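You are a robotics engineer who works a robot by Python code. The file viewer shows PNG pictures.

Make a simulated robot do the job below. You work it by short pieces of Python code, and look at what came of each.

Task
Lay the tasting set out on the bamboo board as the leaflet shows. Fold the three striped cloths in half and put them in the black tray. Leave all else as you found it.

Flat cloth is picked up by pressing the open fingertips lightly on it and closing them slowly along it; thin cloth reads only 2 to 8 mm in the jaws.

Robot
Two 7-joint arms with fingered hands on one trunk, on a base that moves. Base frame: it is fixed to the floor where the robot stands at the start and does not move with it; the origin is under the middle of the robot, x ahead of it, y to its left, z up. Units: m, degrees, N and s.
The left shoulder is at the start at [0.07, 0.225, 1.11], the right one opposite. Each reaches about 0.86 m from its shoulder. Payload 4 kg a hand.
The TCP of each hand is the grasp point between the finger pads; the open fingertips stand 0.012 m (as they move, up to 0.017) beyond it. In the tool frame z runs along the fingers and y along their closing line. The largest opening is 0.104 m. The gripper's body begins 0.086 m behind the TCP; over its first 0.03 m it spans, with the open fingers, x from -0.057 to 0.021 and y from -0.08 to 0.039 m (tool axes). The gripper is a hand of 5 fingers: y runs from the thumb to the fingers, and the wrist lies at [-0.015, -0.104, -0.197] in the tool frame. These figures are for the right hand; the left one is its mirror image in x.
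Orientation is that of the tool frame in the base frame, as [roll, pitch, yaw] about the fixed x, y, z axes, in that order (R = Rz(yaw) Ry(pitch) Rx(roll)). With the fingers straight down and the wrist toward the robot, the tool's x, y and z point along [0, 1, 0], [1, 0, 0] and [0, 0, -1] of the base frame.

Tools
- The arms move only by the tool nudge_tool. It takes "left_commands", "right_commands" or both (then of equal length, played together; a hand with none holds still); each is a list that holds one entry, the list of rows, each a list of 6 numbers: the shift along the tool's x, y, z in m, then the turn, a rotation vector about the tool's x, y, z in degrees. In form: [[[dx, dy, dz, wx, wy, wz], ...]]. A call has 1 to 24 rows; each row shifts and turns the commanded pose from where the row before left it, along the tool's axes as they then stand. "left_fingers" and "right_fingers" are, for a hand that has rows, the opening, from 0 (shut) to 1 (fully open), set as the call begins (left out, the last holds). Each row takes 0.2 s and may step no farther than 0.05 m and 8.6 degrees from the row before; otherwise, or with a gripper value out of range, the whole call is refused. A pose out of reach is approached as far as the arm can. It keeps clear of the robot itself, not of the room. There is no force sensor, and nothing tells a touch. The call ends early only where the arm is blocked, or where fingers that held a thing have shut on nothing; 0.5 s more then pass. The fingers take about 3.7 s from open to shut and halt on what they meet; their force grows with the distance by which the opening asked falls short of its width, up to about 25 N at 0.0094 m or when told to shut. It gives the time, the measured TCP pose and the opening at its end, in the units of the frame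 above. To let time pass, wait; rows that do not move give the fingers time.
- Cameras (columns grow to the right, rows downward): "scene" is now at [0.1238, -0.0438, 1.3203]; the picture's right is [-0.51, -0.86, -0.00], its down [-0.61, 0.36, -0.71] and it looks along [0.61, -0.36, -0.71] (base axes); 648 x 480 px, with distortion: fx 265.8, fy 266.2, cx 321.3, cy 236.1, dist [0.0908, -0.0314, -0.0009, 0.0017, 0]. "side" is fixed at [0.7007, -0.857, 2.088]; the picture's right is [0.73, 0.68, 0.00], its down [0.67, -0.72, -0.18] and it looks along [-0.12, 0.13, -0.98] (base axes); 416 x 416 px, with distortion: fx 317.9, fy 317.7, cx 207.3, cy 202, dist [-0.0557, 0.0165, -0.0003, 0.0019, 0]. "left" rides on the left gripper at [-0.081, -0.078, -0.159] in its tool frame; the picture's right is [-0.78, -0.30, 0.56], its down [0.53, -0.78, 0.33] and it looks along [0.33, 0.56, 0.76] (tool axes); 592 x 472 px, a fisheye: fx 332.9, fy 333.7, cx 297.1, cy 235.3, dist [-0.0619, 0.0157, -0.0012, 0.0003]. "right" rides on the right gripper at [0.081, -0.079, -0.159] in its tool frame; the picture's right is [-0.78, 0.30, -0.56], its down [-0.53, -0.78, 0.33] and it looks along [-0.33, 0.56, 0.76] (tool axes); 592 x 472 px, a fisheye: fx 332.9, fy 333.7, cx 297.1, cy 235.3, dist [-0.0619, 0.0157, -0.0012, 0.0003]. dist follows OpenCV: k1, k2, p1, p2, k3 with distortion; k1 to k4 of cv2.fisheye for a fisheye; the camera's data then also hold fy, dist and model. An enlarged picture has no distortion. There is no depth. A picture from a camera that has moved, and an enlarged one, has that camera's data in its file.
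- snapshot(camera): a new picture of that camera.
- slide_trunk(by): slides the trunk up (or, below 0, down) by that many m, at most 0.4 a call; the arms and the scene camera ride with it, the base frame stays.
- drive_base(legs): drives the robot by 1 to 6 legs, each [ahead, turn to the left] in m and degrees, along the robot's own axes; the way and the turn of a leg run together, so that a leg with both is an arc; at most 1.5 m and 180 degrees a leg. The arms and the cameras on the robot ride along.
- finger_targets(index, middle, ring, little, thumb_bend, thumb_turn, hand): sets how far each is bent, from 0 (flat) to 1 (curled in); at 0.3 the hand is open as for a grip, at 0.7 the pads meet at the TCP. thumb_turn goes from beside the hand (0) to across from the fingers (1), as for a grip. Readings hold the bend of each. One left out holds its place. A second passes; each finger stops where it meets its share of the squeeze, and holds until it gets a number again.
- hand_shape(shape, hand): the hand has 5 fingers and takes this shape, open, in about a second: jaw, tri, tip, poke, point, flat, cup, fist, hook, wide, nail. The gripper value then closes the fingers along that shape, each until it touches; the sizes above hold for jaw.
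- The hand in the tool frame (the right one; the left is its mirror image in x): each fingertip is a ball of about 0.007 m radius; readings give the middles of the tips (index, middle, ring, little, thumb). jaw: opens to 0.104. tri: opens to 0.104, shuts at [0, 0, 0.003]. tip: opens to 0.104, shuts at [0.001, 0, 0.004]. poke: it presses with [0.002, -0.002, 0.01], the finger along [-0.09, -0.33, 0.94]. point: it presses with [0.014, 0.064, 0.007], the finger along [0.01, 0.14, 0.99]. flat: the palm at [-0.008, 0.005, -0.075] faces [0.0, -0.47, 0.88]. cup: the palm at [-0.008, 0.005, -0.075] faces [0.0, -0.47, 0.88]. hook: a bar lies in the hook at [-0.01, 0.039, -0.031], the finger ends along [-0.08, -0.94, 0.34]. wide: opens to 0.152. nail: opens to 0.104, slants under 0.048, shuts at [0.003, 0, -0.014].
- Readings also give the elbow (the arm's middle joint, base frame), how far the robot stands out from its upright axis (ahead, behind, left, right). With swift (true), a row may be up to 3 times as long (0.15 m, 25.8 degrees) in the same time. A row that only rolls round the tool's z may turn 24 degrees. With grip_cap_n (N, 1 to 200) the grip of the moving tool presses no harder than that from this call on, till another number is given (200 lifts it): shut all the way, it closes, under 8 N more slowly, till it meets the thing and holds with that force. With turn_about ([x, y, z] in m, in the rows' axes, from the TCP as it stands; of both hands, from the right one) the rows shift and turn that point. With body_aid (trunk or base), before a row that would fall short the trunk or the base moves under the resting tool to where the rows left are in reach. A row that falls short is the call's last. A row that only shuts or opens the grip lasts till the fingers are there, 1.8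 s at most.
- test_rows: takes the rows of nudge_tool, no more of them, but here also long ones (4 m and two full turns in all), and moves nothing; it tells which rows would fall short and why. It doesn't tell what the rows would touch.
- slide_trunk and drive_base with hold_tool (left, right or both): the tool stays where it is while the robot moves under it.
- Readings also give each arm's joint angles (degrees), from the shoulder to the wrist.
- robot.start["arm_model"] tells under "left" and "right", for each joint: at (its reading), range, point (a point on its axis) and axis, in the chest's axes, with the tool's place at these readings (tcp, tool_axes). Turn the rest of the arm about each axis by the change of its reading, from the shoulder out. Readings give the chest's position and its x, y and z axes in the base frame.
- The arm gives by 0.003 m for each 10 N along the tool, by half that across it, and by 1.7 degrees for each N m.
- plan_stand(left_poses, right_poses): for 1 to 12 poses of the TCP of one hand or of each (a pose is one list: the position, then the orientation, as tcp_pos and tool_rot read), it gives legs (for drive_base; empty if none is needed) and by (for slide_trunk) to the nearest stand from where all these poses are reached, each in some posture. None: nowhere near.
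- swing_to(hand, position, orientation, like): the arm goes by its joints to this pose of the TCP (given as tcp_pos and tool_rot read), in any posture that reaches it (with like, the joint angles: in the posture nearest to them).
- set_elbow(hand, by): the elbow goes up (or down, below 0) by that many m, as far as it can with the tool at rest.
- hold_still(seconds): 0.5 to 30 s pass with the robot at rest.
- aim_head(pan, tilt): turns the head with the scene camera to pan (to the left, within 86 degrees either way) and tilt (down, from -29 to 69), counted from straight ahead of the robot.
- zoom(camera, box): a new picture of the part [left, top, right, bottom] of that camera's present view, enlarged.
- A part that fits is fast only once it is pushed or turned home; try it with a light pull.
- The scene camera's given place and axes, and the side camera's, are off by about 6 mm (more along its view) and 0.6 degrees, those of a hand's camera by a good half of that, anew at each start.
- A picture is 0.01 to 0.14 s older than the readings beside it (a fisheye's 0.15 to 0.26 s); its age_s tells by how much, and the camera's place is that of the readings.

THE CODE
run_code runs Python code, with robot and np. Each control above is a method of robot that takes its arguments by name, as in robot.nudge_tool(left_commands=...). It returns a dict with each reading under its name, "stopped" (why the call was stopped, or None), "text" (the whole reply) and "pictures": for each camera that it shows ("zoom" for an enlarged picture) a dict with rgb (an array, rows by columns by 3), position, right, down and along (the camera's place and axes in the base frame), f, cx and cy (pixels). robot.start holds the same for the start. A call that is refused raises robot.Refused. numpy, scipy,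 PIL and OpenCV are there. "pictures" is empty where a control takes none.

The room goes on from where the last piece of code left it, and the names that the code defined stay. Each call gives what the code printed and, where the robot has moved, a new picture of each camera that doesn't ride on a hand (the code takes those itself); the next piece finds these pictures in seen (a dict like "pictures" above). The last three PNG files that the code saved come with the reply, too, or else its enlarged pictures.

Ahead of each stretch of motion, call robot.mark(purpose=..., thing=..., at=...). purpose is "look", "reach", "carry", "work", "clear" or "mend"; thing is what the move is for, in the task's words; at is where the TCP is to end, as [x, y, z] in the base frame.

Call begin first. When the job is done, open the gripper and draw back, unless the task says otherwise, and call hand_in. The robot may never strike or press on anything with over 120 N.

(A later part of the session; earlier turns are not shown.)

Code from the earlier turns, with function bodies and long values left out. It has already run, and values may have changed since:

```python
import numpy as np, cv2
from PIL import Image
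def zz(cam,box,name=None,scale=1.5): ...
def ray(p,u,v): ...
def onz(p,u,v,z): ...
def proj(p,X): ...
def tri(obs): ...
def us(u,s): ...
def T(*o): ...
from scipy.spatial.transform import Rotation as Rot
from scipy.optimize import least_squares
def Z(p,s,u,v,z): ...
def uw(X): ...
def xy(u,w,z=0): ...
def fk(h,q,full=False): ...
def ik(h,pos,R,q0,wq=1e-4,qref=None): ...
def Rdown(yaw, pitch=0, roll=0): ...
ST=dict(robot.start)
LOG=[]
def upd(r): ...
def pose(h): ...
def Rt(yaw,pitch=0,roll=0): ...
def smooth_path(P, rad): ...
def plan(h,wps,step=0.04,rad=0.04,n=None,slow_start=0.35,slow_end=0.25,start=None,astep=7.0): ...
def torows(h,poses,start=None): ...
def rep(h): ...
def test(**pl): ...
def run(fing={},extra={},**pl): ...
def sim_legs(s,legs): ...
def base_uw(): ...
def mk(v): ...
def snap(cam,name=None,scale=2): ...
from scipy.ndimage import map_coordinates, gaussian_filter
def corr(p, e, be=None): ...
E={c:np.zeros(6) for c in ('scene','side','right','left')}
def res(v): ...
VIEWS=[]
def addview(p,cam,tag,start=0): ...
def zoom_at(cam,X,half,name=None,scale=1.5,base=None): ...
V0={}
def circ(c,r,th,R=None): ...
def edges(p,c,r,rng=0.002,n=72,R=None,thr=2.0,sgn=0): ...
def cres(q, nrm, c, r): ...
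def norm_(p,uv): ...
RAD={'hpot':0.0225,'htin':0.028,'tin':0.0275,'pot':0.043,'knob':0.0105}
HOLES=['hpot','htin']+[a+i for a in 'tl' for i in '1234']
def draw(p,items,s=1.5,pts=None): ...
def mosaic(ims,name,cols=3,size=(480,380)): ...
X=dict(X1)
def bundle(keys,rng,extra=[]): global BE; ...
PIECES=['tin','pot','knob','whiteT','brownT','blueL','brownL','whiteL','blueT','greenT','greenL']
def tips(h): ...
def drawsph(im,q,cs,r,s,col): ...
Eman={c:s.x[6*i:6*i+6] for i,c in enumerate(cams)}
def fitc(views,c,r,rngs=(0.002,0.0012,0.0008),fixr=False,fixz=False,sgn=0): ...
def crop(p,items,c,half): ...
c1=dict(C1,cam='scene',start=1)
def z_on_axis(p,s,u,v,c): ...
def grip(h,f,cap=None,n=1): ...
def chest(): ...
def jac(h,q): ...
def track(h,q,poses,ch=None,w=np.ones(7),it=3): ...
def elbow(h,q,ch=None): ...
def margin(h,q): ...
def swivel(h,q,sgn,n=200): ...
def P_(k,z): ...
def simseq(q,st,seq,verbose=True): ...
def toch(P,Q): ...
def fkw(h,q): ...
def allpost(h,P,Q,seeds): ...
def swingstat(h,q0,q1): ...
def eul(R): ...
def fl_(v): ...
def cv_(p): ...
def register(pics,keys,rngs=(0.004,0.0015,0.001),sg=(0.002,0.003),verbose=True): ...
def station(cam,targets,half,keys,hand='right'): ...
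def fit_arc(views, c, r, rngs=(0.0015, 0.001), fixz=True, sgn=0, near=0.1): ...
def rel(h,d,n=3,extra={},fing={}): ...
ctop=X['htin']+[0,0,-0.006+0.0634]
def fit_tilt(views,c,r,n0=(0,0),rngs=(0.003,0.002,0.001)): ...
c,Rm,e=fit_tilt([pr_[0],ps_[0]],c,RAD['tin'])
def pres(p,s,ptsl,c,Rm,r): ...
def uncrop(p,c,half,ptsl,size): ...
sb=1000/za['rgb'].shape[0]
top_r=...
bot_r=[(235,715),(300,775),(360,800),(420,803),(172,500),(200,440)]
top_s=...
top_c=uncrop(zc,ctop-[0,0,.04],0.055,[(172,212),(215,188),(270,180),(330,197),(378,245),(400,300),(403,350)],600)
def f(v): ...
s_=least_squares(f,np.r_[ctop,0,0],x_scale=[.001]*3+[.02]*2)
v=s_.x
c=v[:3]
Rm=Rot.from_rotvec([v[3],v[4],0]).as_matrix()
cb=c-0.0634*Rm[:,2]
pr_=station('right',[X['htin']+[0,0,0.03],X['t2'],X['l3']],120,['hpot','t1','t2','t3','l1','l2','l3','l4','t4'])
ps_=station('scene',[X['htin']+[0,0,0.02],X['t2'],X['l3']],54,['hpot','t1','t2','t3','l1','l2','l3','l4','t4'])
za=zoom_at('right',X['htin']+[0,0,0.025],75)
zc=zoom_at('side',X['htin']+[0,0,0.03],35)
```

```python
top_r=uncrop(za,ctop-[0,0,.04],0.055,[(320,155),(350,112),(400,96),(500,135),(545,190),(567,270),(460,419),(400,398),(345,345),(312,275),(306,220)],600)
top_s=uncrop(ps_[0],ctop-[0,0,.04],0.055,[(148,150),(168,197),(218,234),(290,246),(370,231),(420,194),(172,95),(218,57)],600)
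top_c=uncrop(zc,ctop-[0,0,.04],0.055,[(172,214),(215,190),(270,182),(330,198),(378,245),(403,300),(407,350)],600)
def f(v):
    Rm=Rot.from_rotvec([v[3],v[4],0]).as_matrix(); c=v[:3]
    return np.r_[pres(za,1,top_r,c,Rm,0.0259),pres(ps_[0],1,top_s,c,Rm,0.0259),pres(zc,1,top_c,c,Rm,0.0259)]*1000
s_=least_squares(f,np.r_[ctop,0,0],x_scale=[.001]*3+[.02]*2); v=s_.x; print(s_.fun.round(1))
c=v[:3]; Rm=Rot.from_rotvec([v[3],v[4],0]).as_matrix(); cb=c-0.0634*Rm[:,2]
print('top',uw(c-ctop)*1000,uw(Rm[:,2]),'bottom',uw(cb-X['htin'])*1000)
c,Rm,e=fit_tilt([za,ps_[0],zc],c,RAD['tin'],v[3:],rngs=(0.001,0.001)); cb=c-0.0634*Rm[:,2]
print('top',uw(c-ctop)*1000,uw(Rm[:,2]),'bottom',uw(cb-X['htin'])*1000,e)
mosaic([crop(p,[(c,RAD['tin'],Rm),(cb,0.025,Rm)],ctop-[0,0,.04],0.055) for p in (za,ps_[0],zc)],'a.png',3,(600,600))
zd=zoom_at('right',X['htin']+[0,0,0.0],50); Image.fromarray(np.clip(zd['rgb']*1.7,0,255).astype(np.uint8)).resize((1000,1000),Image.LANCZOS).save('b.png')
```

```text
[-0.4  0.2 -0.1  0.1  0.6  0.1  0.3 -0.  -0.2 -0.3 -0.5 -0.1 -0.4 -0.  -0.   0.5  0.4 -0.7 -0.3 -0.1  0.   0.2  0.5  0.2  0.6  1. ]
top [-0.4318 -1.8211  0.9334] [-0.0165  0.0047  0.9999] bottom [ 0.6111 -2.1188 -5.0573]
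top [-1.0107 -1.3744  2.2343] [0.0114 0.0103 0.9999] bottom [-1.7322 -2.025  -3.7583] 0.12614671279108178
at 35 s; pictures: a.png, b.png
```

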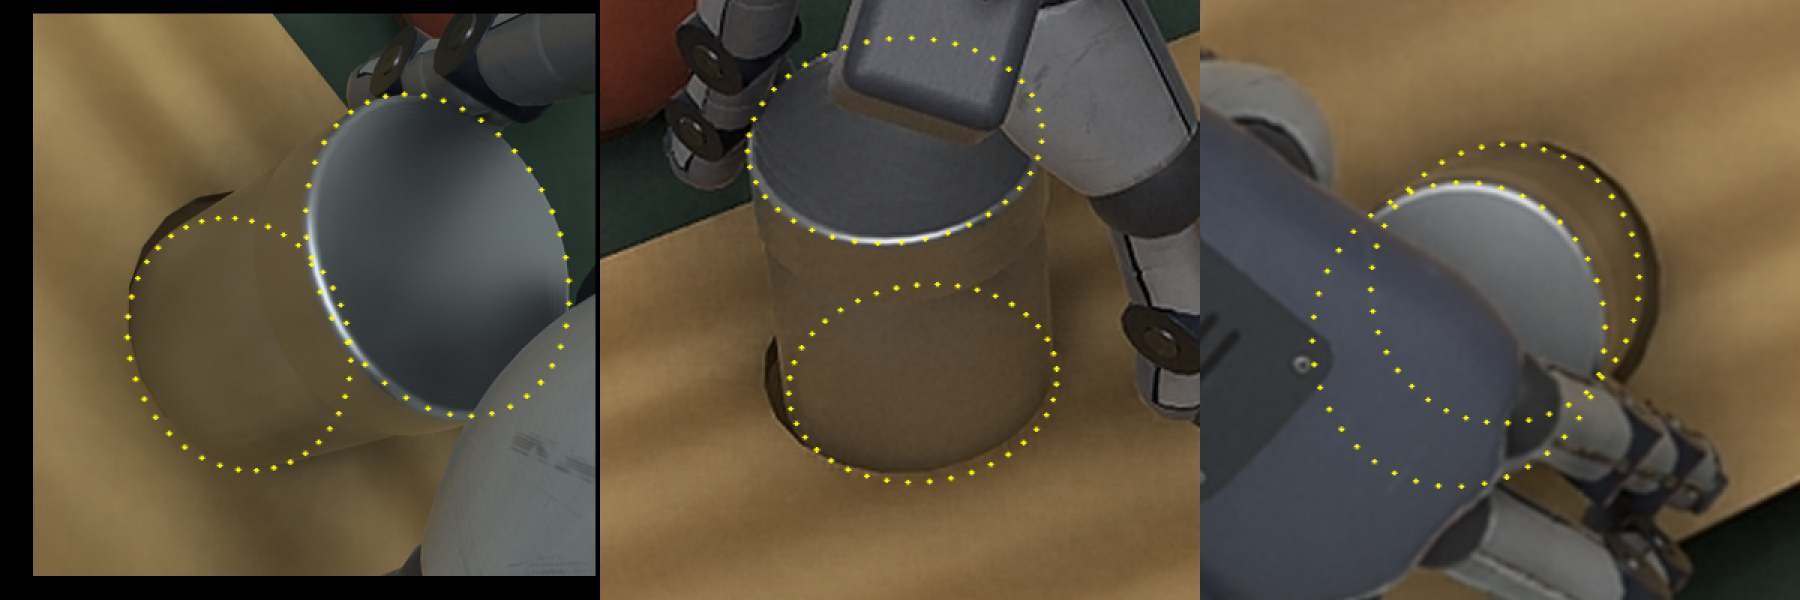

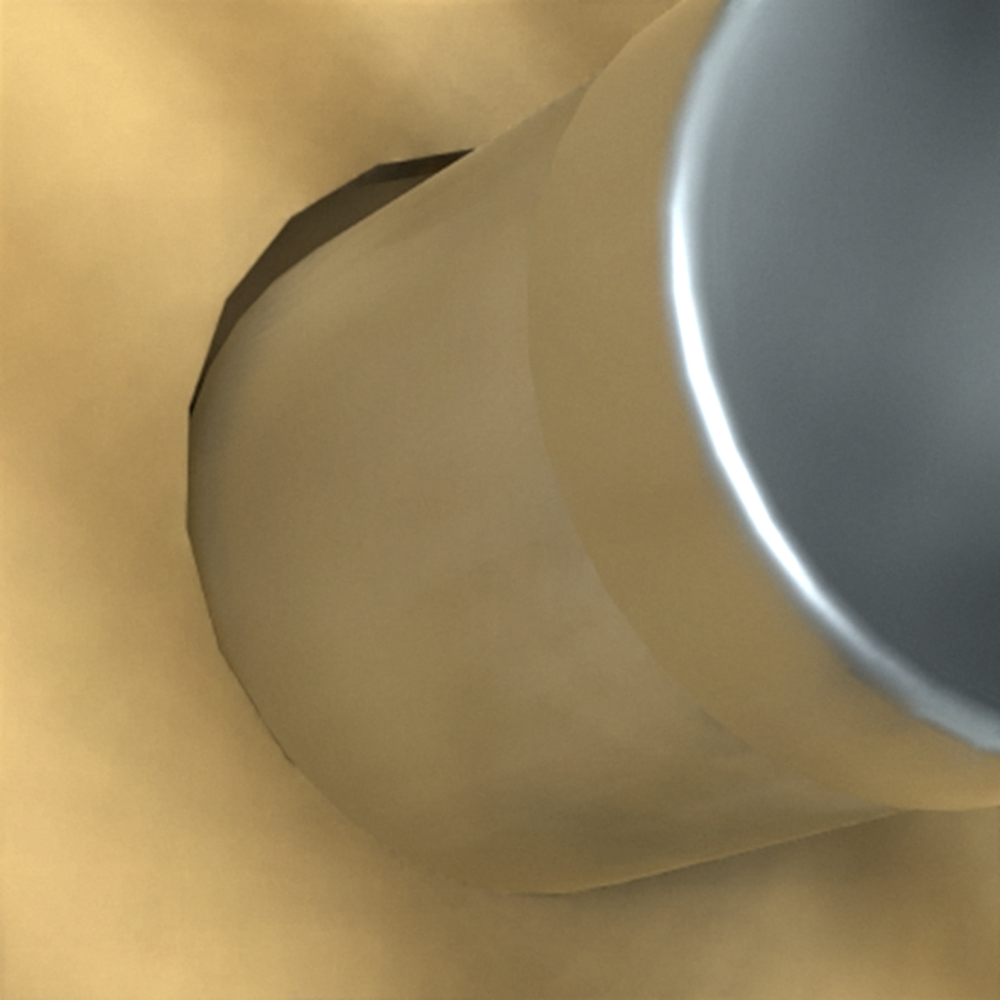

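```python
OFF=xy(-0.001,0.004,0.003)   # board model -> robot frame
def go(h,wps,fing=None,extra={},**kw):
    pl=plan(h,wps,**kw); t=robot.test_rows(**{h+'_commands':[torows(h,pl)]})
    if 'fall short' in t['text']: print(t['text']); raise RuntimeError('short')
    return run(**{h:pl},fing={} if fing is None else {h:fing},extra=extra)
p,R=pose('right'); g=np.r_[(X['pot']+OFF)[:2],0.843]
robot.mark(purpose='reach',thing='pot of the tasting set',at=fl_(g))
go('right',[(np.r_[p[:2],0.925],None),(np.r_[g[:2],0.905],Rt(0))],rad=0.025,step=0.035)
def meas_grasp(k,zr,half=110,show=True):
    z=zoom_at('right',X[k],half); z['e']=Eman['right']
    c,_,e=fitc([z],np.r_[(X[k]+OFF)[:2],zr],RAD[k],rngs=(0.004,0.002,0.001),fixr=True,fixz=True)
    c2,_,e2=fitc([z],c,RAD[k],rngs=(0.001,0.001),fixr=True)
    print(k,'seen',uw(c),'minus model',(uw(c-X[k])*1000).round(1),'e %.2f'%e,'free z',(uw(c2-X[k])*1000).round(1))
    if show: Image.fromarray(draw(z,[(c,RAD[k])],1.3)).save('a.png')
    return c
c=meas_grasp('pot',0.856)
ps_=station('scene',[X['htin']+[0,0,0.02],X['t2'],X['l3']],54,['hpot','t1','t2','t3','l1','l2','l3','l4','t4'])
zoom_at('scene',X['pot']+[0,0,0.05],70,'b.png'); zoom_at('side',X['pot']+[0,0,0.05],50,'c.png',2)
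```

```text
right tcp [ 1.1558 -0.7646  0.9048] yaw 0.0 z [-0.0052 -0.0035 -1.    ] gap 0.0882 elbow [ 0.7619 -0.8793  1.053 ] q [60.8, 23.3, -45.1, 60.7, 36.2, -67.5, 23.4] t 36.8 stopped None
   err mm [-0.3 -0.1 -0.2] rows 9
pot seen [ 1.1552 -0.7653  0.856 ] minus model [-1.9  3.2  3.4] e 0.05 free z [-1.7  3.1  3.1]
reg scene 19 med 0.01 mm [-0.2 -0.2 -0. ] [-0.02  0.01 -0.01]
at 37 s; pictures: scene, side, a.png, b.png, c.png
```

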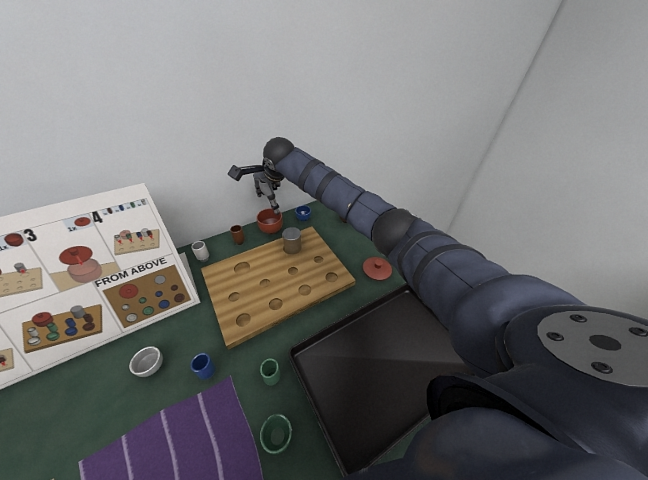

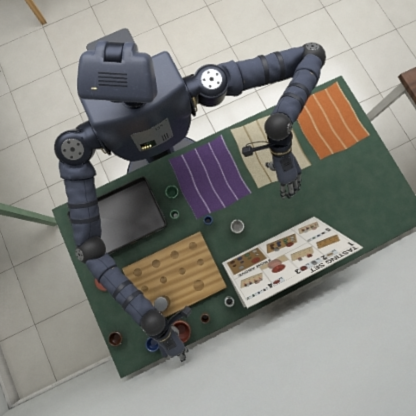

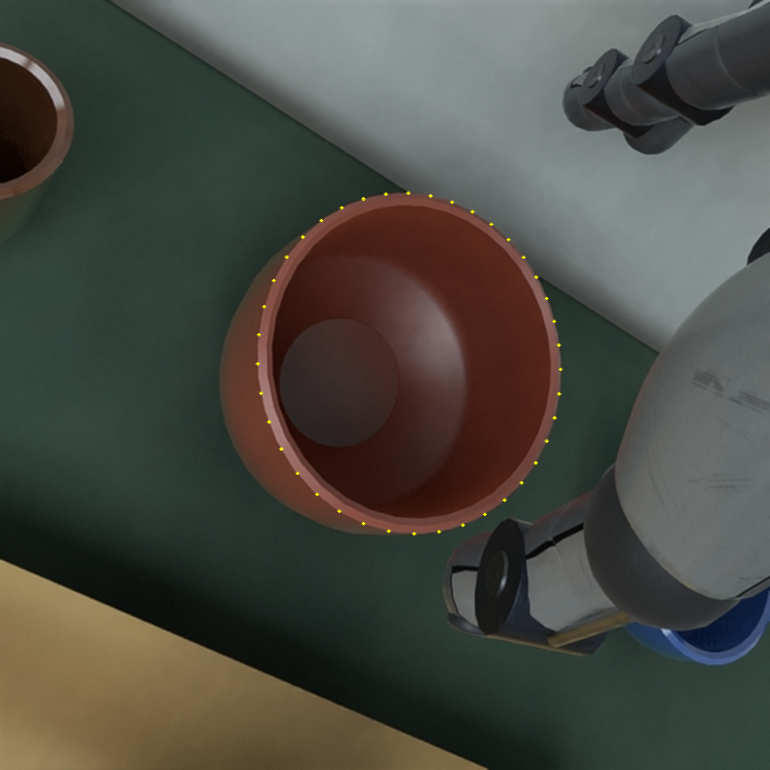

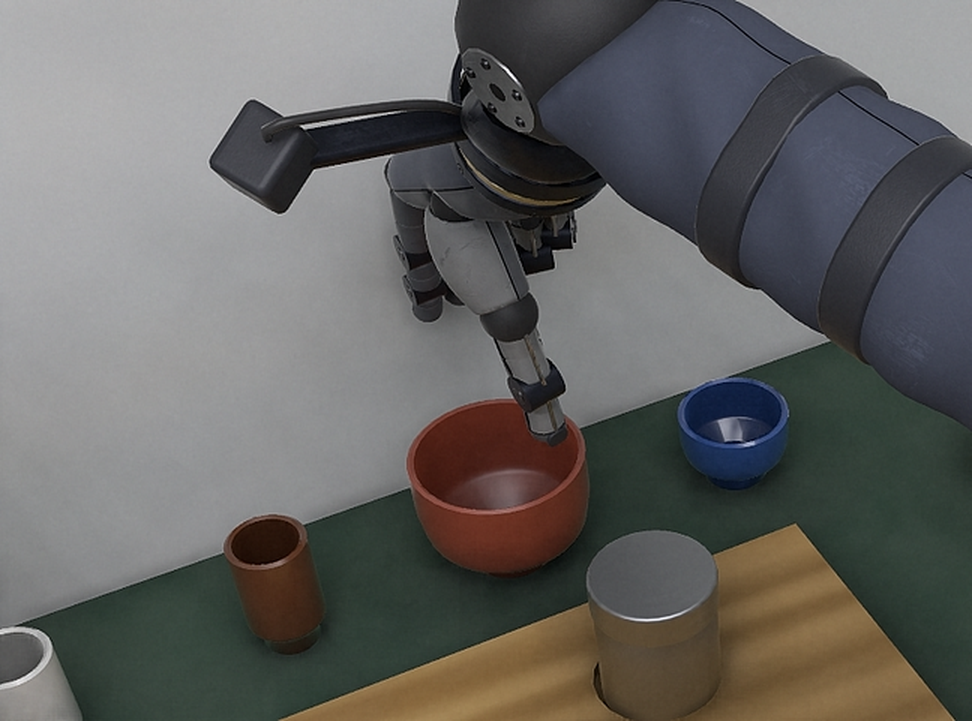

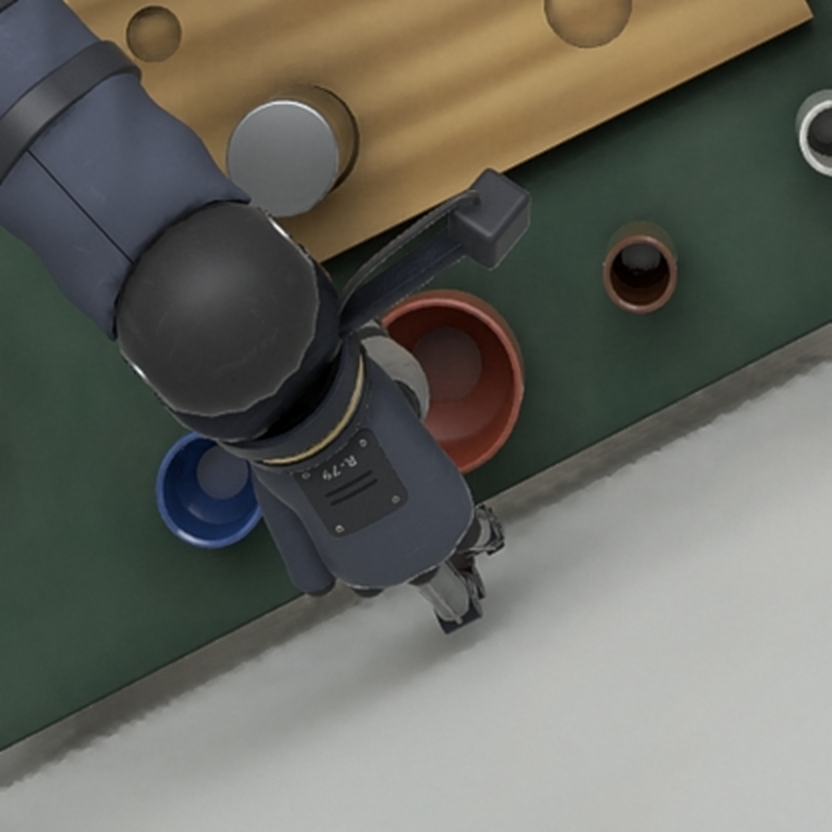

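```python
zc=zoom_at('side',X['htin']+[0,0,0.03],35)
c_t,_,e=fitc([ps_[0],zc],ctop+xy(-.001,-.0015,0),RAD['tin'],fixr=True); print('tin top',uw(c_t-ctop)*1000,e)
c2,Rm,e=fit_tilt([ps_[0],zc],c_t,RAD['tin'],rngs=(0.001,0.001)); print(uw(c2-ctop)*1000,uw(Rm[:,2]),e)
mosaic([crop(p,[(c_t,RAD['tin']),(c_t-[0,0,0.0634-0.006+c_t[2]-ctop[2]],0.025)],ctop-[0,0,.03],0.055) for p in (ps_[0],zc)],'a.png',2,(700,700))
```

```text
tin top [-1.161  -1.4365  2.1483] 0.10726041496388981
[-1.1682 -1.4271  2.1658] [0.0006 0.0049 1.    ] 0.10412385680805764
at 37 s; pictures: a.png
```

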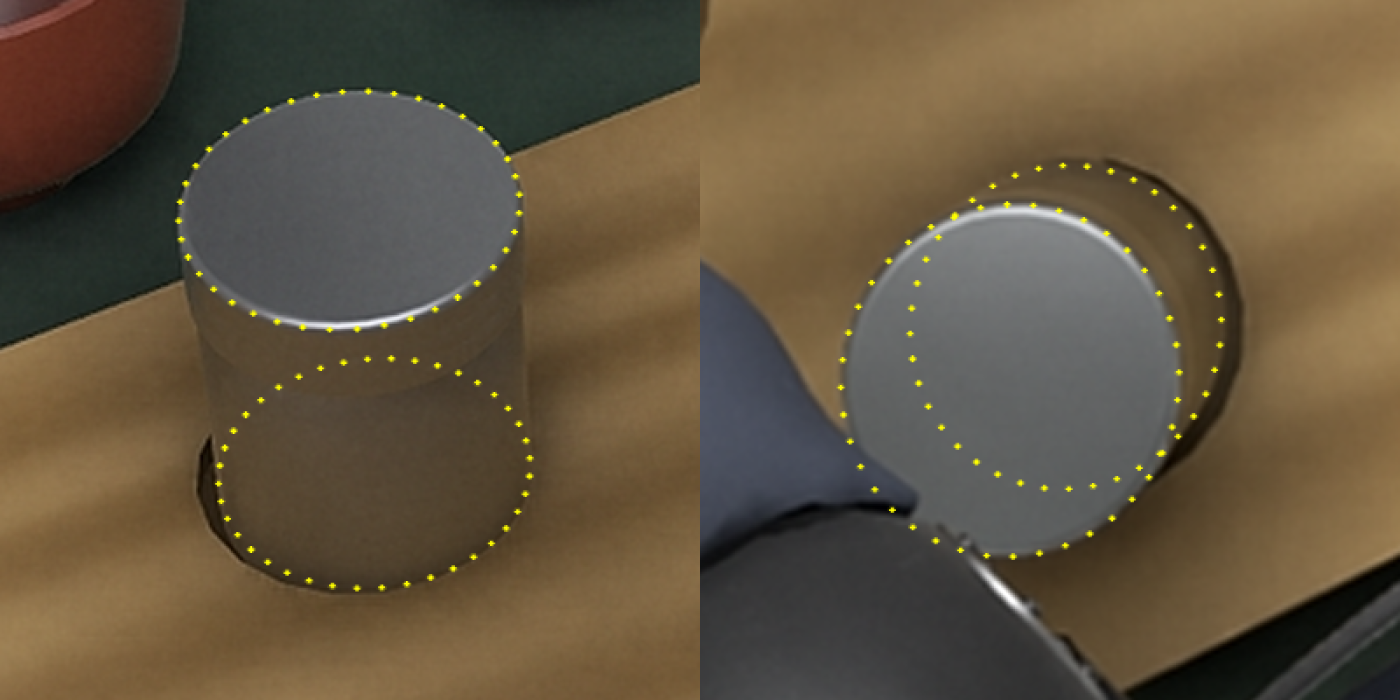

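```python
for k in HOLES:
    out=[]
    for p_ in [c1]+[v for v in VIEWS if v['cam'] in('right','scene')]:
        q=cv_(p_); a=proj(q,X[k])[0]
        if not(60<a[0]<530 and 60<a[1]<420): continue
        v=(X[k]-q['position']); 
        if np.hypot(v[0],v[1])/abs(v[2])<0.6: continue
        v[2]=0; v/=np.linalg.norm(v); th0=np.arctan2(v[1],v[0]); th=th0+np.linspace(-.5,.5,15)
        ds=np.arange(0.002,0.010,0.0001); g=p_['_g'].sum(2) if '_g' in p_ else gaussian_filter(p_['rgb'].astype(float).sum(2),1)
        pr=[map_coordinates(g,proj(q,circ(X[k]-[0,0,d],RAD[k],th))[:,::-1].T,order=1).mean() for d in ds]
        out.append(round(ds[np.argmax(gaussian_filter(np.gradient(pr),2))]*1000,1))
    print(k,out)
mosaic([np.clip(crop(c1,[(X[k],RAD[k]),(X[k]-[0,0,0.006],RAD[k])],X[k],0.04)*1.4,0,255).astype(np.uint8) for k in ('htin','hpot')],'a.png',2,(600,600))
```

```text
hpot [np.float64(6.0), np.float64(5.9), np.float64(5.9), np.float64(5.8), np.float64(5.9), np.float64(5.9), np.float64(6.0), np.float64(6.1), np.float64(6.2)]
htin [np.float64(6.3), np.float64(6.6), np.float64(6.9), np.float64(6.7), np.float64(9.9), np.float64(6.3), np.float64(6.0), np.float64(5.9)]
t1 [np.float64(6.2), np.float64(6.2), np.float64(5.6), np.float64(9.9), np.float64(5.9), np.float64(5.8), np.float64(6.2), np.float64(6.3)]
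t2 [np.float64(6.2), np.float64(9.7), np.float64(9.9), np.float64(6.1), np.float64(9.9), np.float64(6.0), np.float64(6.2), np.float64(6.2)]
t3 [np.float64(6.2), np.float64(6.0), np.float64(5.9), np.float64(9.3), np.float64(6.2), np.float64(6.1), np.float64(6.2)]
t4 [np.float64(5.9), np.float64(6.0)]
l1 [np.float64(5.9), np.float64(5.9), np.float64(5.7), np.float64(5.9)]
l2 [np.float64(6.0), np.float64(6.0), np.float64(6.0), np.float64(5.9), np.float64(6.0)]
l3 [np.float64(6.1), np.float64(6.1), np.float64(6.0), np.float64(6.1)]
l4 [np.float64(6.4), np.float64(6.3)]
at 37 s; pictures: a.png
```

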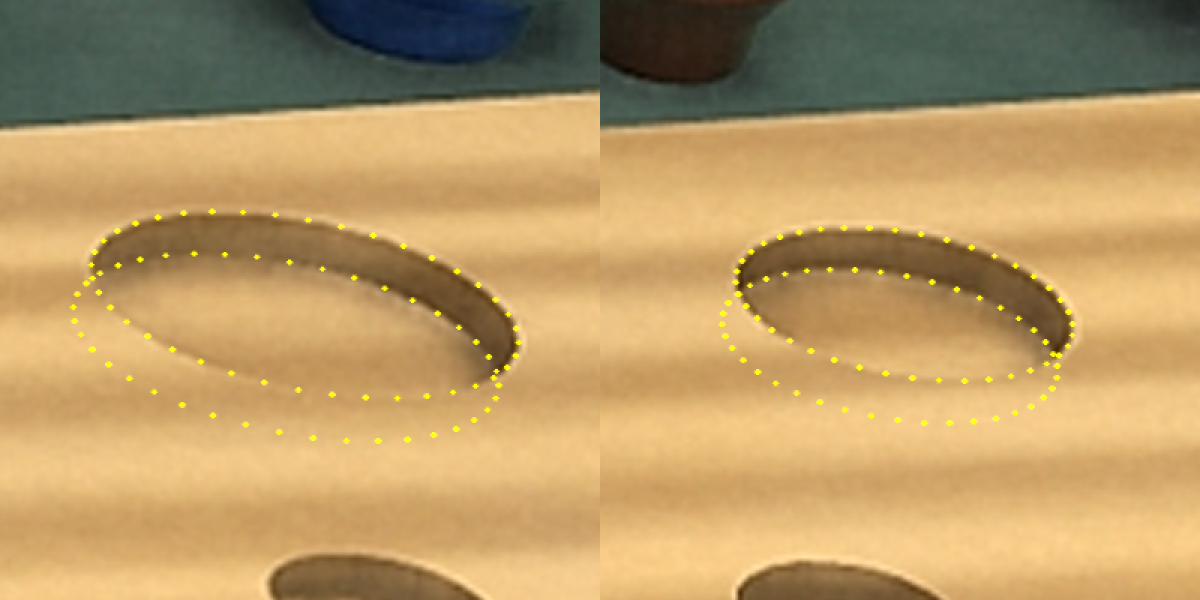

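```python
ZTm=0.7941; X['tin']=c_t
g=np.r_[c[:2],0.843]
go('right',[(g,Rt(0))],fing=0.95,step=0.016); print(ST['right_fingertips'],ST['right_shape'])
r=grip('right',(0.0795-0.006)/0.104,12)
zr=zoom_at('right',X['pot']-[0,0,.02],150,'a.png')
```

```text
right tcp [ 1.1557 -0.7651  0.8424] yaw -0.1 z [ 0.0052  0.0017 -1.    ] gap 0.0963 elbow [ 0.7543 -0.8737  1.033 ] q [56.9, 22.3, -47.2, 56.1, 35.0, -58.9, 23.9] t 38.7 stopped None
   err mm [ 0.4  0.2 -0.6] rows 7
[[0.0081, 0.0529, 0.0049], [-0.0084, 0.0568, 0.0046], [-0.0242, -0.0071, -0.0547], [-0.0357, -0.0085, -0.0621], [-0.0007, -0.0571, 0.0025]] tri
right tcp [ 1.1555 -0.7651  0.8426] yaw -0.1 z [ 0.0052 -0.     -1.    ] gap 0.0759 elbow [ 0.7534 -0.874   1.033 ] q [56.9, 22.3, -47.2, 56.1, 35.0, -58.9, 23.9] t 40.2 stopped None
   tips [[0.0093, 0.0436, 0.0048], [-0.0088, 0.041, 0.004], [0.0005, -0.0423, 0.0034]] [0.41, 0.44, 0.99, 1.0, 0.41, 0.99]
at 40 s; pictures: scene, side, a.png
```

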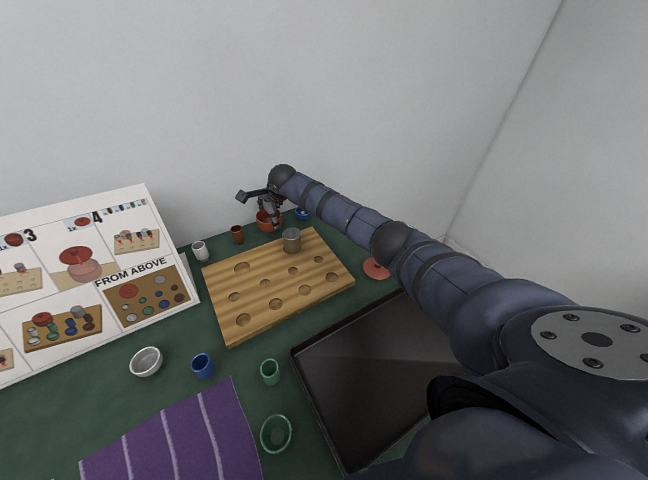

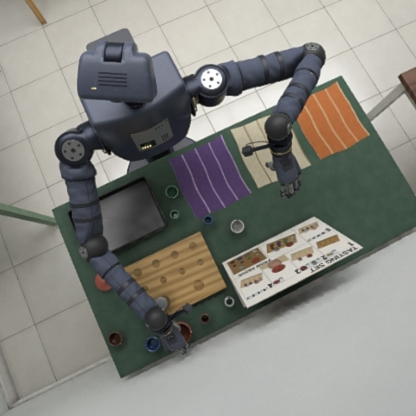

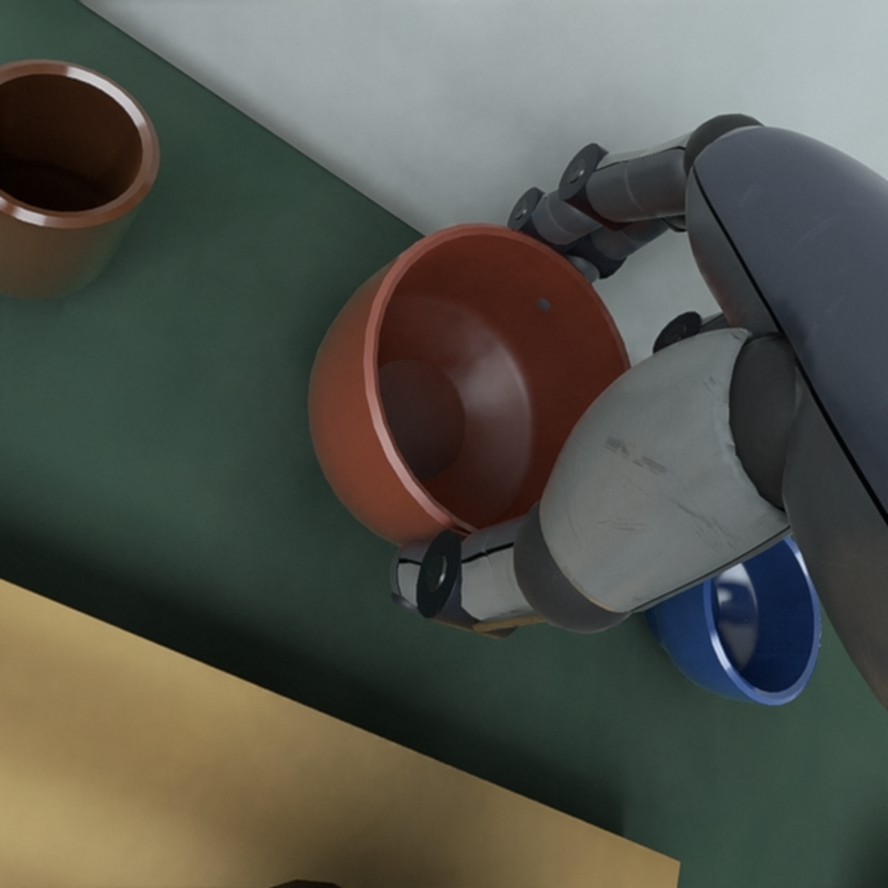

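```python
def carry(k,hole,yaw,zc,dz=0.027,via=[],corr_=np.zeros(3),step=0.04,c_m=None):
    p,R=pose('right'); GR[k]=(p,R)
    tgt=X[hole]+OFFf(X[hole])+corr_; hov=np.r_[tgt[:2],p[2]+dz]
    robot.mark(purpose='carry',thing=NAME[k],at=fl_(hov-[0,0,0.011]))
    go('right',[(np.r_[p[:2],zc],R)]+via+[(np.r_[hov[:2],zc],Rt(yaw)),(hov,None)],rad=0.03,step=step,slow_end=0.15)
    print('   tips',np.array(ST['right_fingertips'])[[0,1,4]].tolist())
def OFFf(P): return xy(-0.0015,0.0035,0.003)
GR={}
NAME={'pot':'pot of the tasting set','knob':'lid of the pot'}
for c_ in ('white','green','blue','brown'): NAME[c_+'T']=c_+' tall cup'; NAME[c_+'L']=c_+' low cup'
HT={k:X[k][2]-ZTm for k in PIECES if k!='tin'}; print(HT)
FOOT={k:0.012 if k[-1]=='T' else 0.015 for k in HT}; FOOT['pot']=0.02
DONE=['htin']
def look(k,hole,zb,rkeys=None,show=True):
    free=[h for h in HOLES if h not in DONE and h!=hole]
    ctop=np.r_[X[hole][:2],X[hole][2]+zb+HT[k]]; mid=ctop-[0,0,HT[k]/2]
    b=snap('right'); q=corr(b,E['right'])
    vis=[h for h in (rkeys or free) if (lambda a:20<a[0]<330 and 20<a[1]<450)(proj(q,X[h])[0])]
    pr=[zoom_at('right',mid,110,base=b)]+[zoom_at('right',X[h],90,base=b) for h in vis[:4]]
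    register(pr,vis)
    ps=station('scene',[mid,X['t2'],X['l3']],54,free+(['tin'] if hole!='htin' else []))
    zc=zoom_at('side',mid,35)
    c=ctop
    c,_,e=fitc([pr[0]],c,RAD[k],rngs=(0.004,0.002,0.001),fixr=True,fixz=True); print('right only',(uw(c-ctop)*1000).round(1),'%.2f'%e)
    cs,_,e=fitc([ps[0]],c,RAD[k],rngs=(0.0015,0.001),fixr=True,fixz=True); print('scene only',(uw(cs-ctop)*1000).round(1),'%.2f'%e)
    c2,Rm,e=fit_tilt([pr[0],ps[0]],c,RAD[k],rngs=(0.001,0.001,0.0007)); cb=c2-HT[k]*Rm[:,2]
    print('top',(uw(c2-ctop)*1000).round(1),'tilt',np.degrees(uw(Rm[:,2])[:2]).round(1),'bottom',(uw(cb-X[hole])*1000).round(1),'%.2f'%e)
    if show: mosaic([np.clip(crop(p,[(c2,RAD[k],Rm),(cb,FOOT[k],Rm),(X[hole],RAD[hole])],mid,max(0.04,RAD[k]*1.45))*1.3,0,255).astype(np.uint8) for p in (pr[0],ps[0],zc)],'a.png',3,(600,600))
    return dict(c=c2,Rm=Rm,cb=cb,pr=pr,ps=ps,zc=zc,c1=c,cs=cs)
carry('pot','hpot',0,0.925)
m=look('pot','hpot',0.005)
```

```text
{'pot': np.float64(0.058508095441837105), 'knob': np.float64(0.033709796293569516), 'whiteT': np.float64(0.058583345964783096), 'brownT': np.float64(0.05845468940308285), 'blueL': np.float64(0.03735761035338592), 'brownL': np.float64(0.03711858774811938), 'whiteL': np.float64(0.037545924914868856), 'blueT': np.float64(0.05863633327312123), 'greenT': np.float64(0.058841641551931834), 'greenL': np.float64(0.03704083445144257)}
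right tcp [ 1.0345 -0.6284  0.8701] yaw -0.1 z [ 0.      0.0052 -1.    ] gap 0.0759 elbow [ 0.7282 -0.8698  0.994 ] q [48.7, 21.8, -53.0, 91.8, 22.9, -81.6, 49.4] t 42.8 stopped None
   err mm [0.  0.2 0.5] rows 11
   tips [[0.009, 0.0439, 0.0044], [-0.0087, 0.044, 0.0031], [0.0001, -0.0438, 0.0031]]
reg right 3 med 0.04 mm [-0.5 -4.6  1.6] [-0.01  0.07  0.06]
reg scene 15 med 0.00 mm [-0.7 -0.2 -0.1] [-0.01  0.04 -0.03]
right only [ 1.5  2.5 -0. ] 0.00
scene only [2.3 3.6 0. ] 0.50
top [-5.8  4.5  8.7] tilt [0.  1.2] bottom [-5.8  3.3 13.7] 0.22
at 43 s; pictures: scene, side, a.png
```

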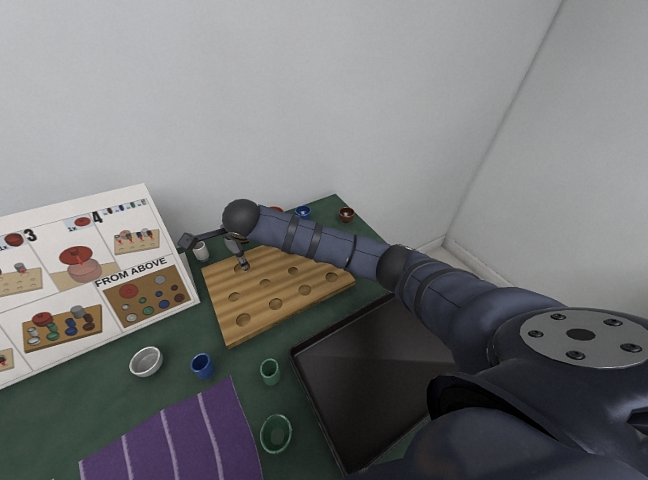

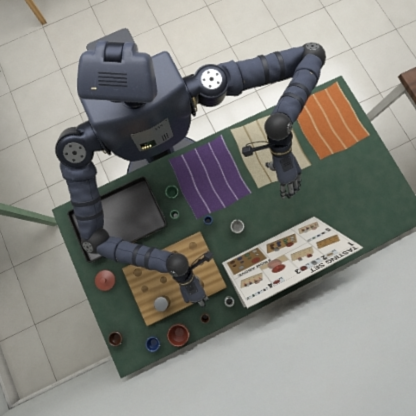

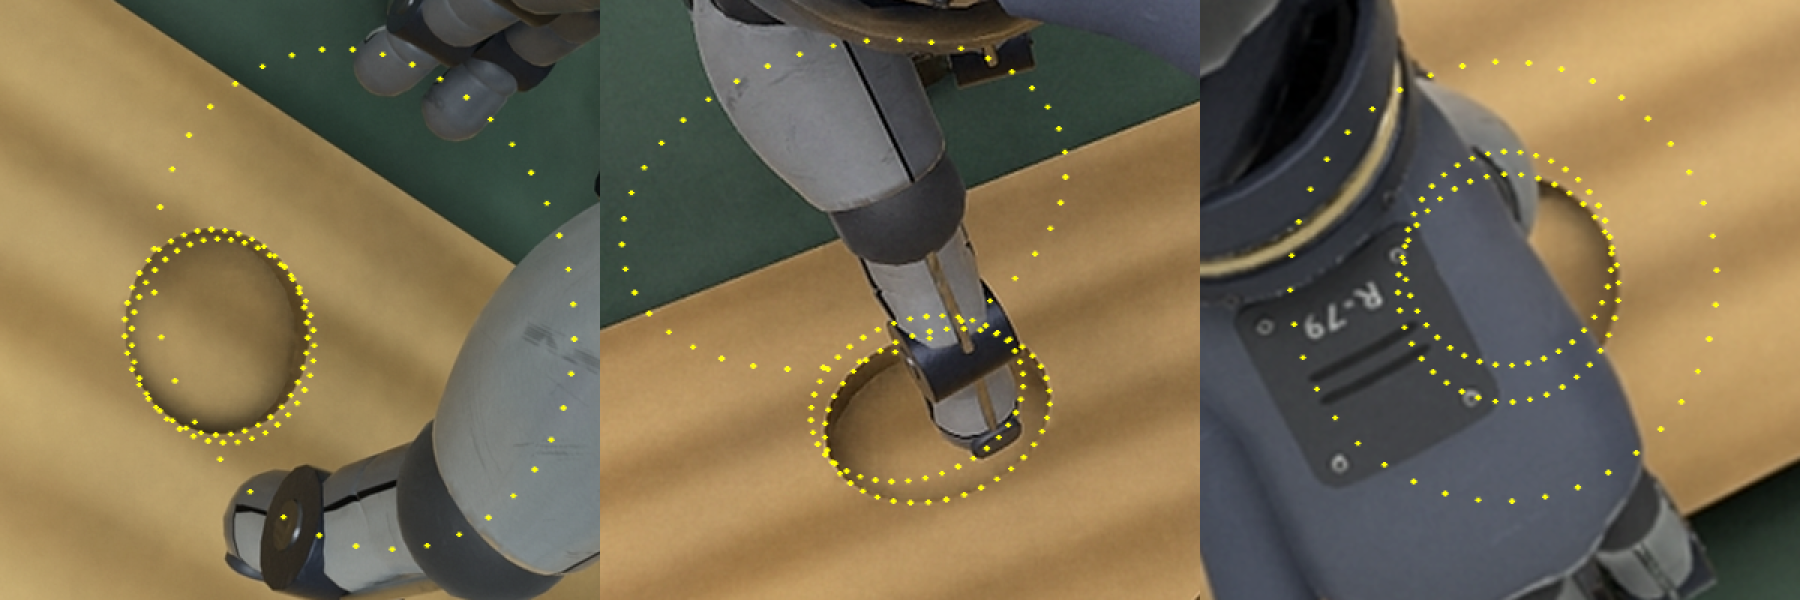

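```python
zc=zoom_at('side',X['pot'],35); zs=zoom_at('scene',X['pot'],54); 
c,_,e=fitc([zc],X['pot'],RAD['pot'],rngs=(0.004,0.002,0.001),fixr=True,fixz=True); print('pot moved',(uw(c-X['pot'])*1000).round(1),e)
c_,_,e=fitc([V0['pot'][1]],X['pot'],RAD['pot'],fixr=True,fixz=True); print('ref',(uw(c_-X['pot'])*1000).round(1),e)
mosaic([crop(p,[(c,RAD['pot'])],c,0.06) for p in (zc,zs)],'a.png',2,(600,600))
for l in LOG[-4:]: print(l['clock'],l['stopped'],l['right_finger_gap'],l['right_bend'],[k for k in l if k not in robot.start])
```

```text
pot moved [ 0.9 -3.   0. ] 0.3247706990944695
ref [-0.2  0.2  0. ] 0.14168717141142362
36.8 None 0.0882 [0.33, 0.31, 1.0, 1.0, 0.39, 1.0] ["right joints allow a turn about the tool's z of"]
38.7 None 0.0963 [0.33, 0.32, 0.95, 0.96, 0.34, 0.98] ["right joints allow a turn about the tool's z of"]
40.2 None 0.0759 [0.41, 0.44, 0.99, 1.0, 0.41, 0.99] ["right joints allow a turn about the tool's z of"]
42.8 None 0.0759 [0.41, 0.42, 0.95, 0.96, 0.41, 0.99] ["right joints allow a turn about the tool's z of"]
at 43 s; pictures: a.png
```

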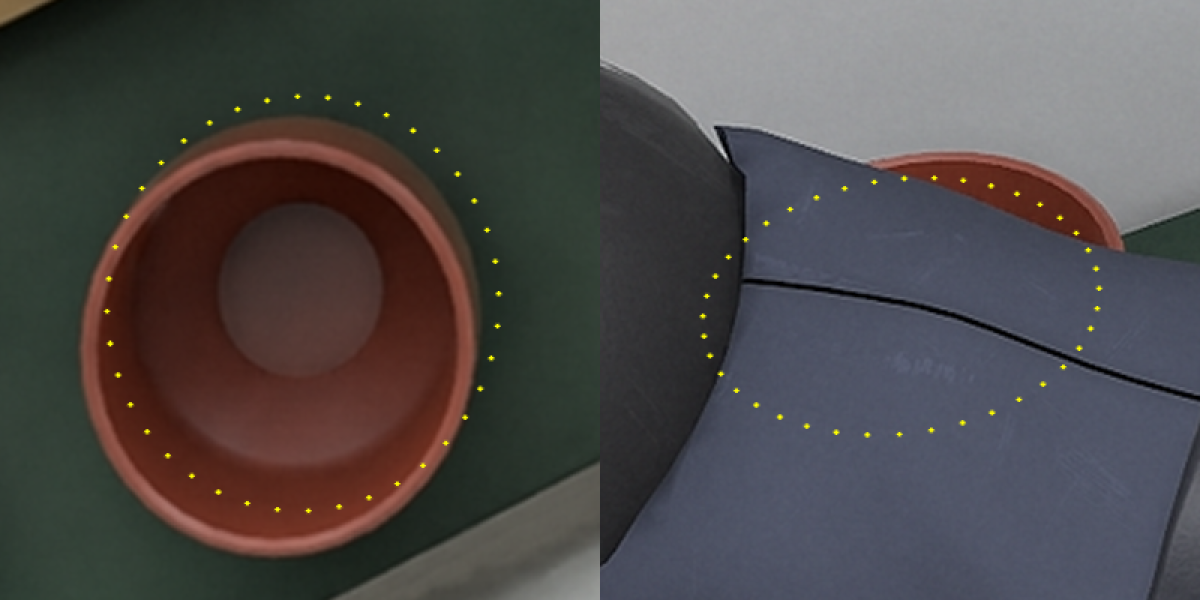

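```python
c,_,e=fitc([zc],c+xy(0.006,-0.007,0),RAD['pot'],rngs=(0.003,0.002,0.001),fixr=True,fixz=True); print('pot moved',(uw(c-X['pot'])*1000).round(1),e)
X['pot']=c
p,R=pose('right'); g=np.r_[(X['pot']+OFFf(0))[:2],0.843]
robot.mark(purpose='mend',thing='pot of the tasting set',at=fl_(g))
go('right',[(np.r_[p[:2],0.915],None),(np.r_[g[:2],0.90],Rt(0))],rad=0.02,step=0.04,fing=0.93)
c=meas_grasp('pot',0.856)
```

```text
pot moved [  6.1 -11.1   0. ] 0.1354667679061779
right tcp [ 1.1621 -0.7756  0.9006] yaw 0.0 z [-0.0035 -0.0035 -1.    ] gap 0.0954 elbow [ 0.7635 -0.8808  1.057 ] q [61.7, 23.6, -45.8, 57.9, 37.7, -65.5, 21.7] t 45.1 stopped None
   err mm [0.4 0.5 0.6] rows 9
pot seen [ 1.1599 -0.777   0.856 ] minus model [-3.3  2.6  3.4] e 0.06 free z [-3.3  2.6  3.5]
at 45 s; pictures: scene, side, a.png
```

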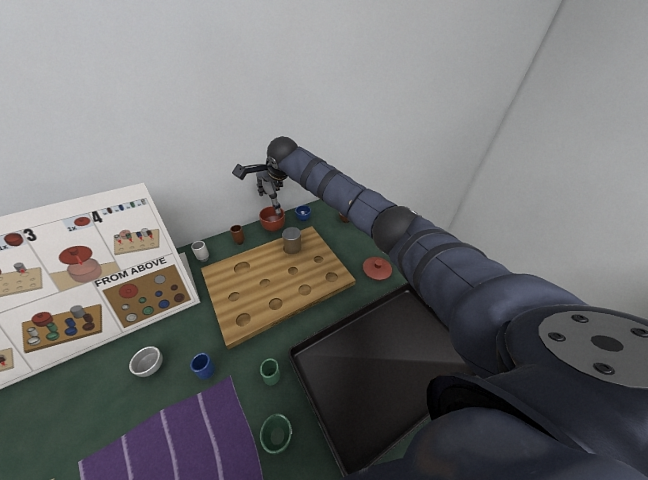

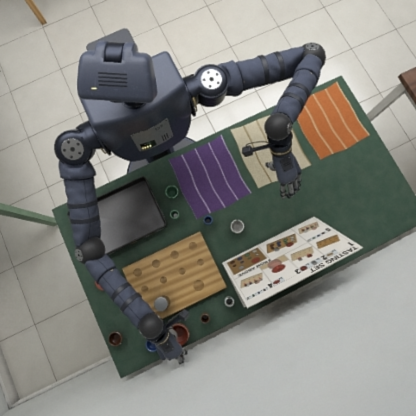

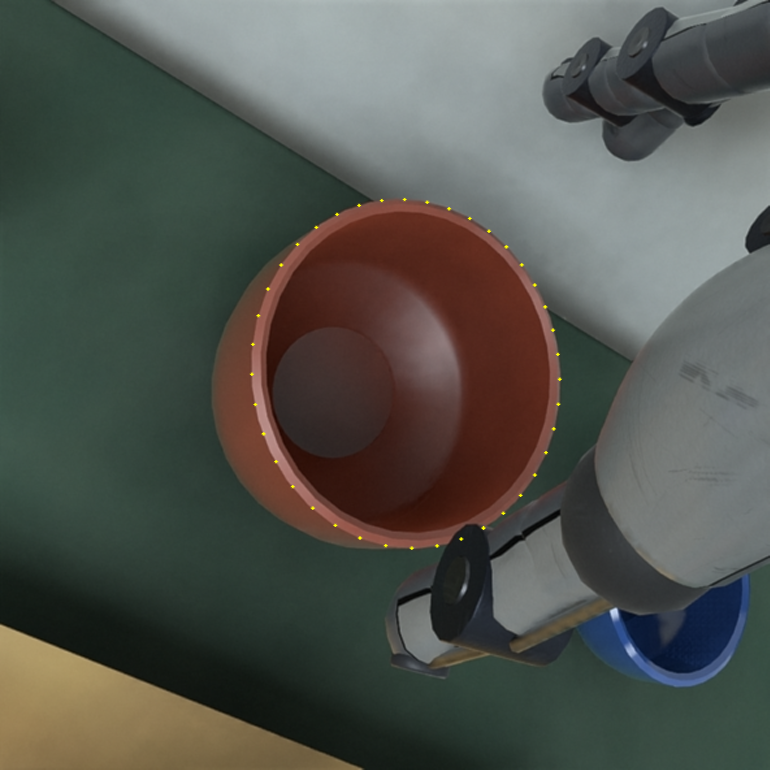

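```python
g=np.r_[c[:2],0.843]
go('right',[(g,Rt(0))],step=0.02); print(ST['right_fingertips'])
r=grip('right',0.58,12)
zr=zoom_at('right',X['pot']-[0,0,.02],150); zr['e']=Eman['right']
def inhand(k,z,c0):
    c2,Rm,e=fit_tilt([z],c0,RAD[k],rngs=(0.004,0.002,0.001,0.001)); p,R=pose('right')
    print('in hand',(R.T@(c2-p)*1000).round(1),'tilt',np.degrees((R.T@Rm[:,2])[:2]).round(1),'%.2f'%e); return c2,Rm
c2,Rm=inhand('pot',zr,c); Image.fromarray(draw(zr,[(c2,RAD['pot'],Rm)],1.5)).save('a.png')
```

```text
right tcp [ 1.16   -0.7774  0.8421] yaw 0.0 z [-0.0035 -0.0035 -1.    ] gap 0.0954 elbow [ 0.7562 -0.8729  1.035 ] q [57.6, 22.1, -46.1, 53.5, 35.9, -58.4, 21.0] t 46.7 stopped None
   err mm [ 0.1 -0.4 -0.9] rows 6
[[0.0087, 0.0552, 0.0045], [-0.0085, 0.0555, 0.0042], [-0.0252, -0.0064, -0.0559], [-0.0352, -0.008, -0.0624], [-0.0005, -0.0559, 0.0017]]
right tcp [ 1.1601 -0.7777  0.842 ] yaw 0.0 z [-0.0017 -0.0035 -1.    ] gap 0.066 elbow [ 0.7562 -0.8729  1.035 ] q [57.5, 22.1, -46.1, 53.5, 35.9, -58.4, 21.1] t 48.2 stopped None
   tips [[0.0091, 0.0423, 0.0038], [-0.0087, 0.0402, 0.0037], [0.0004, -0.0409, 0.003]] [0.43, 0.45, 0.99, 1.0, 0.45, 0.99]
in hand [ -0.9   2.1 -13.5] tilt [-2.9 -0.9] 0.10
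at 48 s; pictures: scene, side, a.png
```

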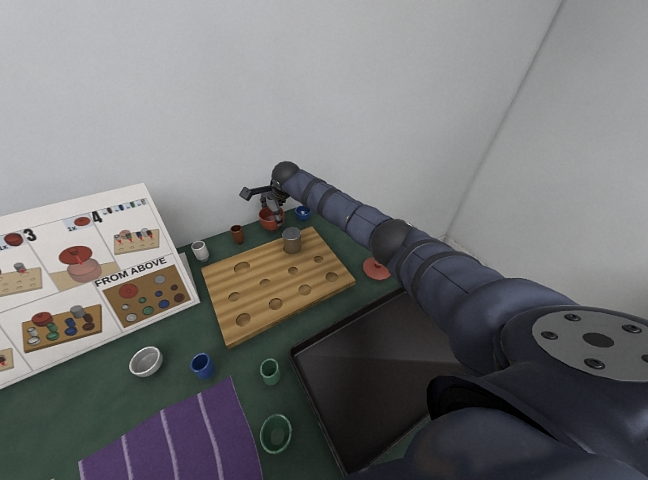

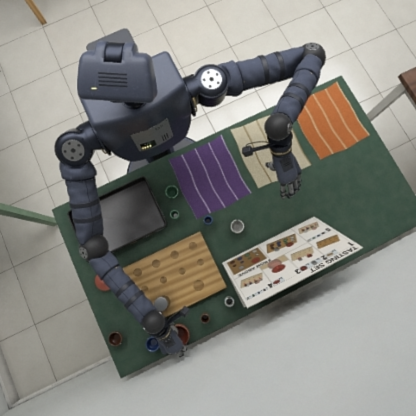

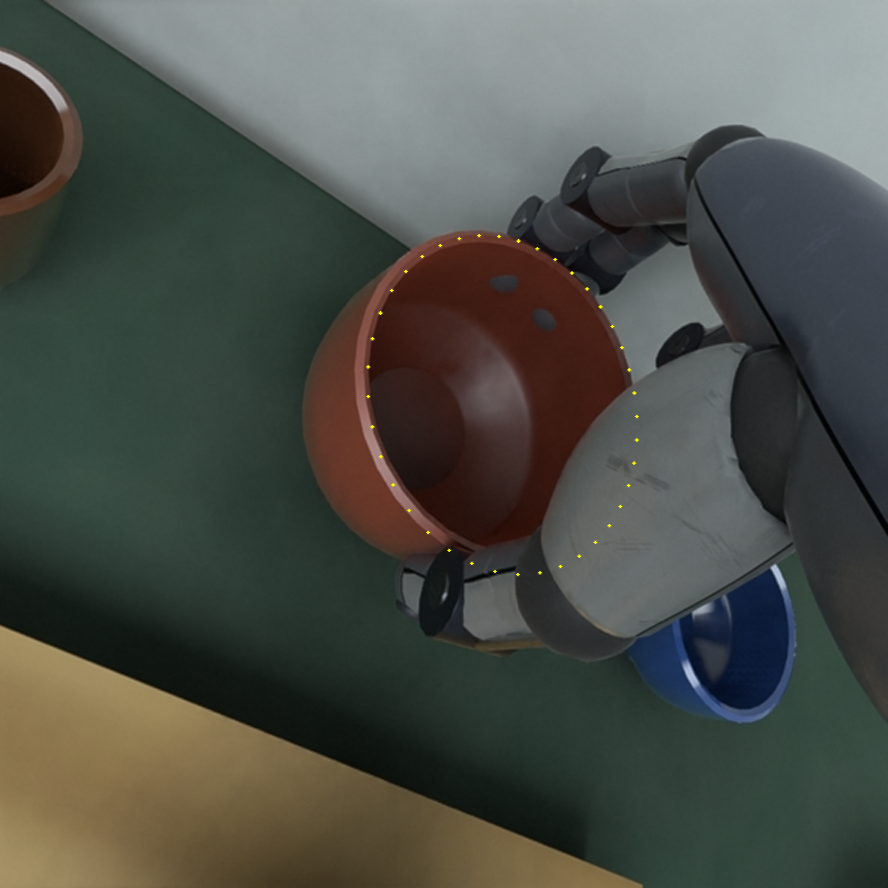

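```python
p,R=pose('right'); GR['pot']=(p,R)
robot.mark(purpose='carry',thing=NAME['pot'],at=fl_(X['hpot']+OFFf(0)+[0,0,0.04]))
go('right',[(np.r_[p[:2],0.915],None)],step=0.025,slow_start=0.25); print(ST['right_fingertips'])
zr=zoom_at('right',pose('right')[0]+[0,0,-0.01],150,'a.png'); zr['e']=Eman['right']
```

```text
right tcp [ 1.16   -0.778   0.9158] yaw -0.1 z [-0.0035 -0.0035 -1.    ] gap 0.066 elbow [ 0.7647 -0.8868  1.063 ] q [62.8, 24.7, -46.1, 59.7, 38.6, -67.4, 22.2] t 49.9 stopped None
   err mm [-0.1 -0.3  0.8] rows 6
[[0.0091, 0.0423, 0.0038], [-0.0087, 0.0389, 0.0044], [-0.0252, -0.0046, -0.0654], [-0.0373, -0.0057, -0.0707], [0.0004, -0.0409, 0.003]]
at 50 s; pictures: scene, side, a.png
```

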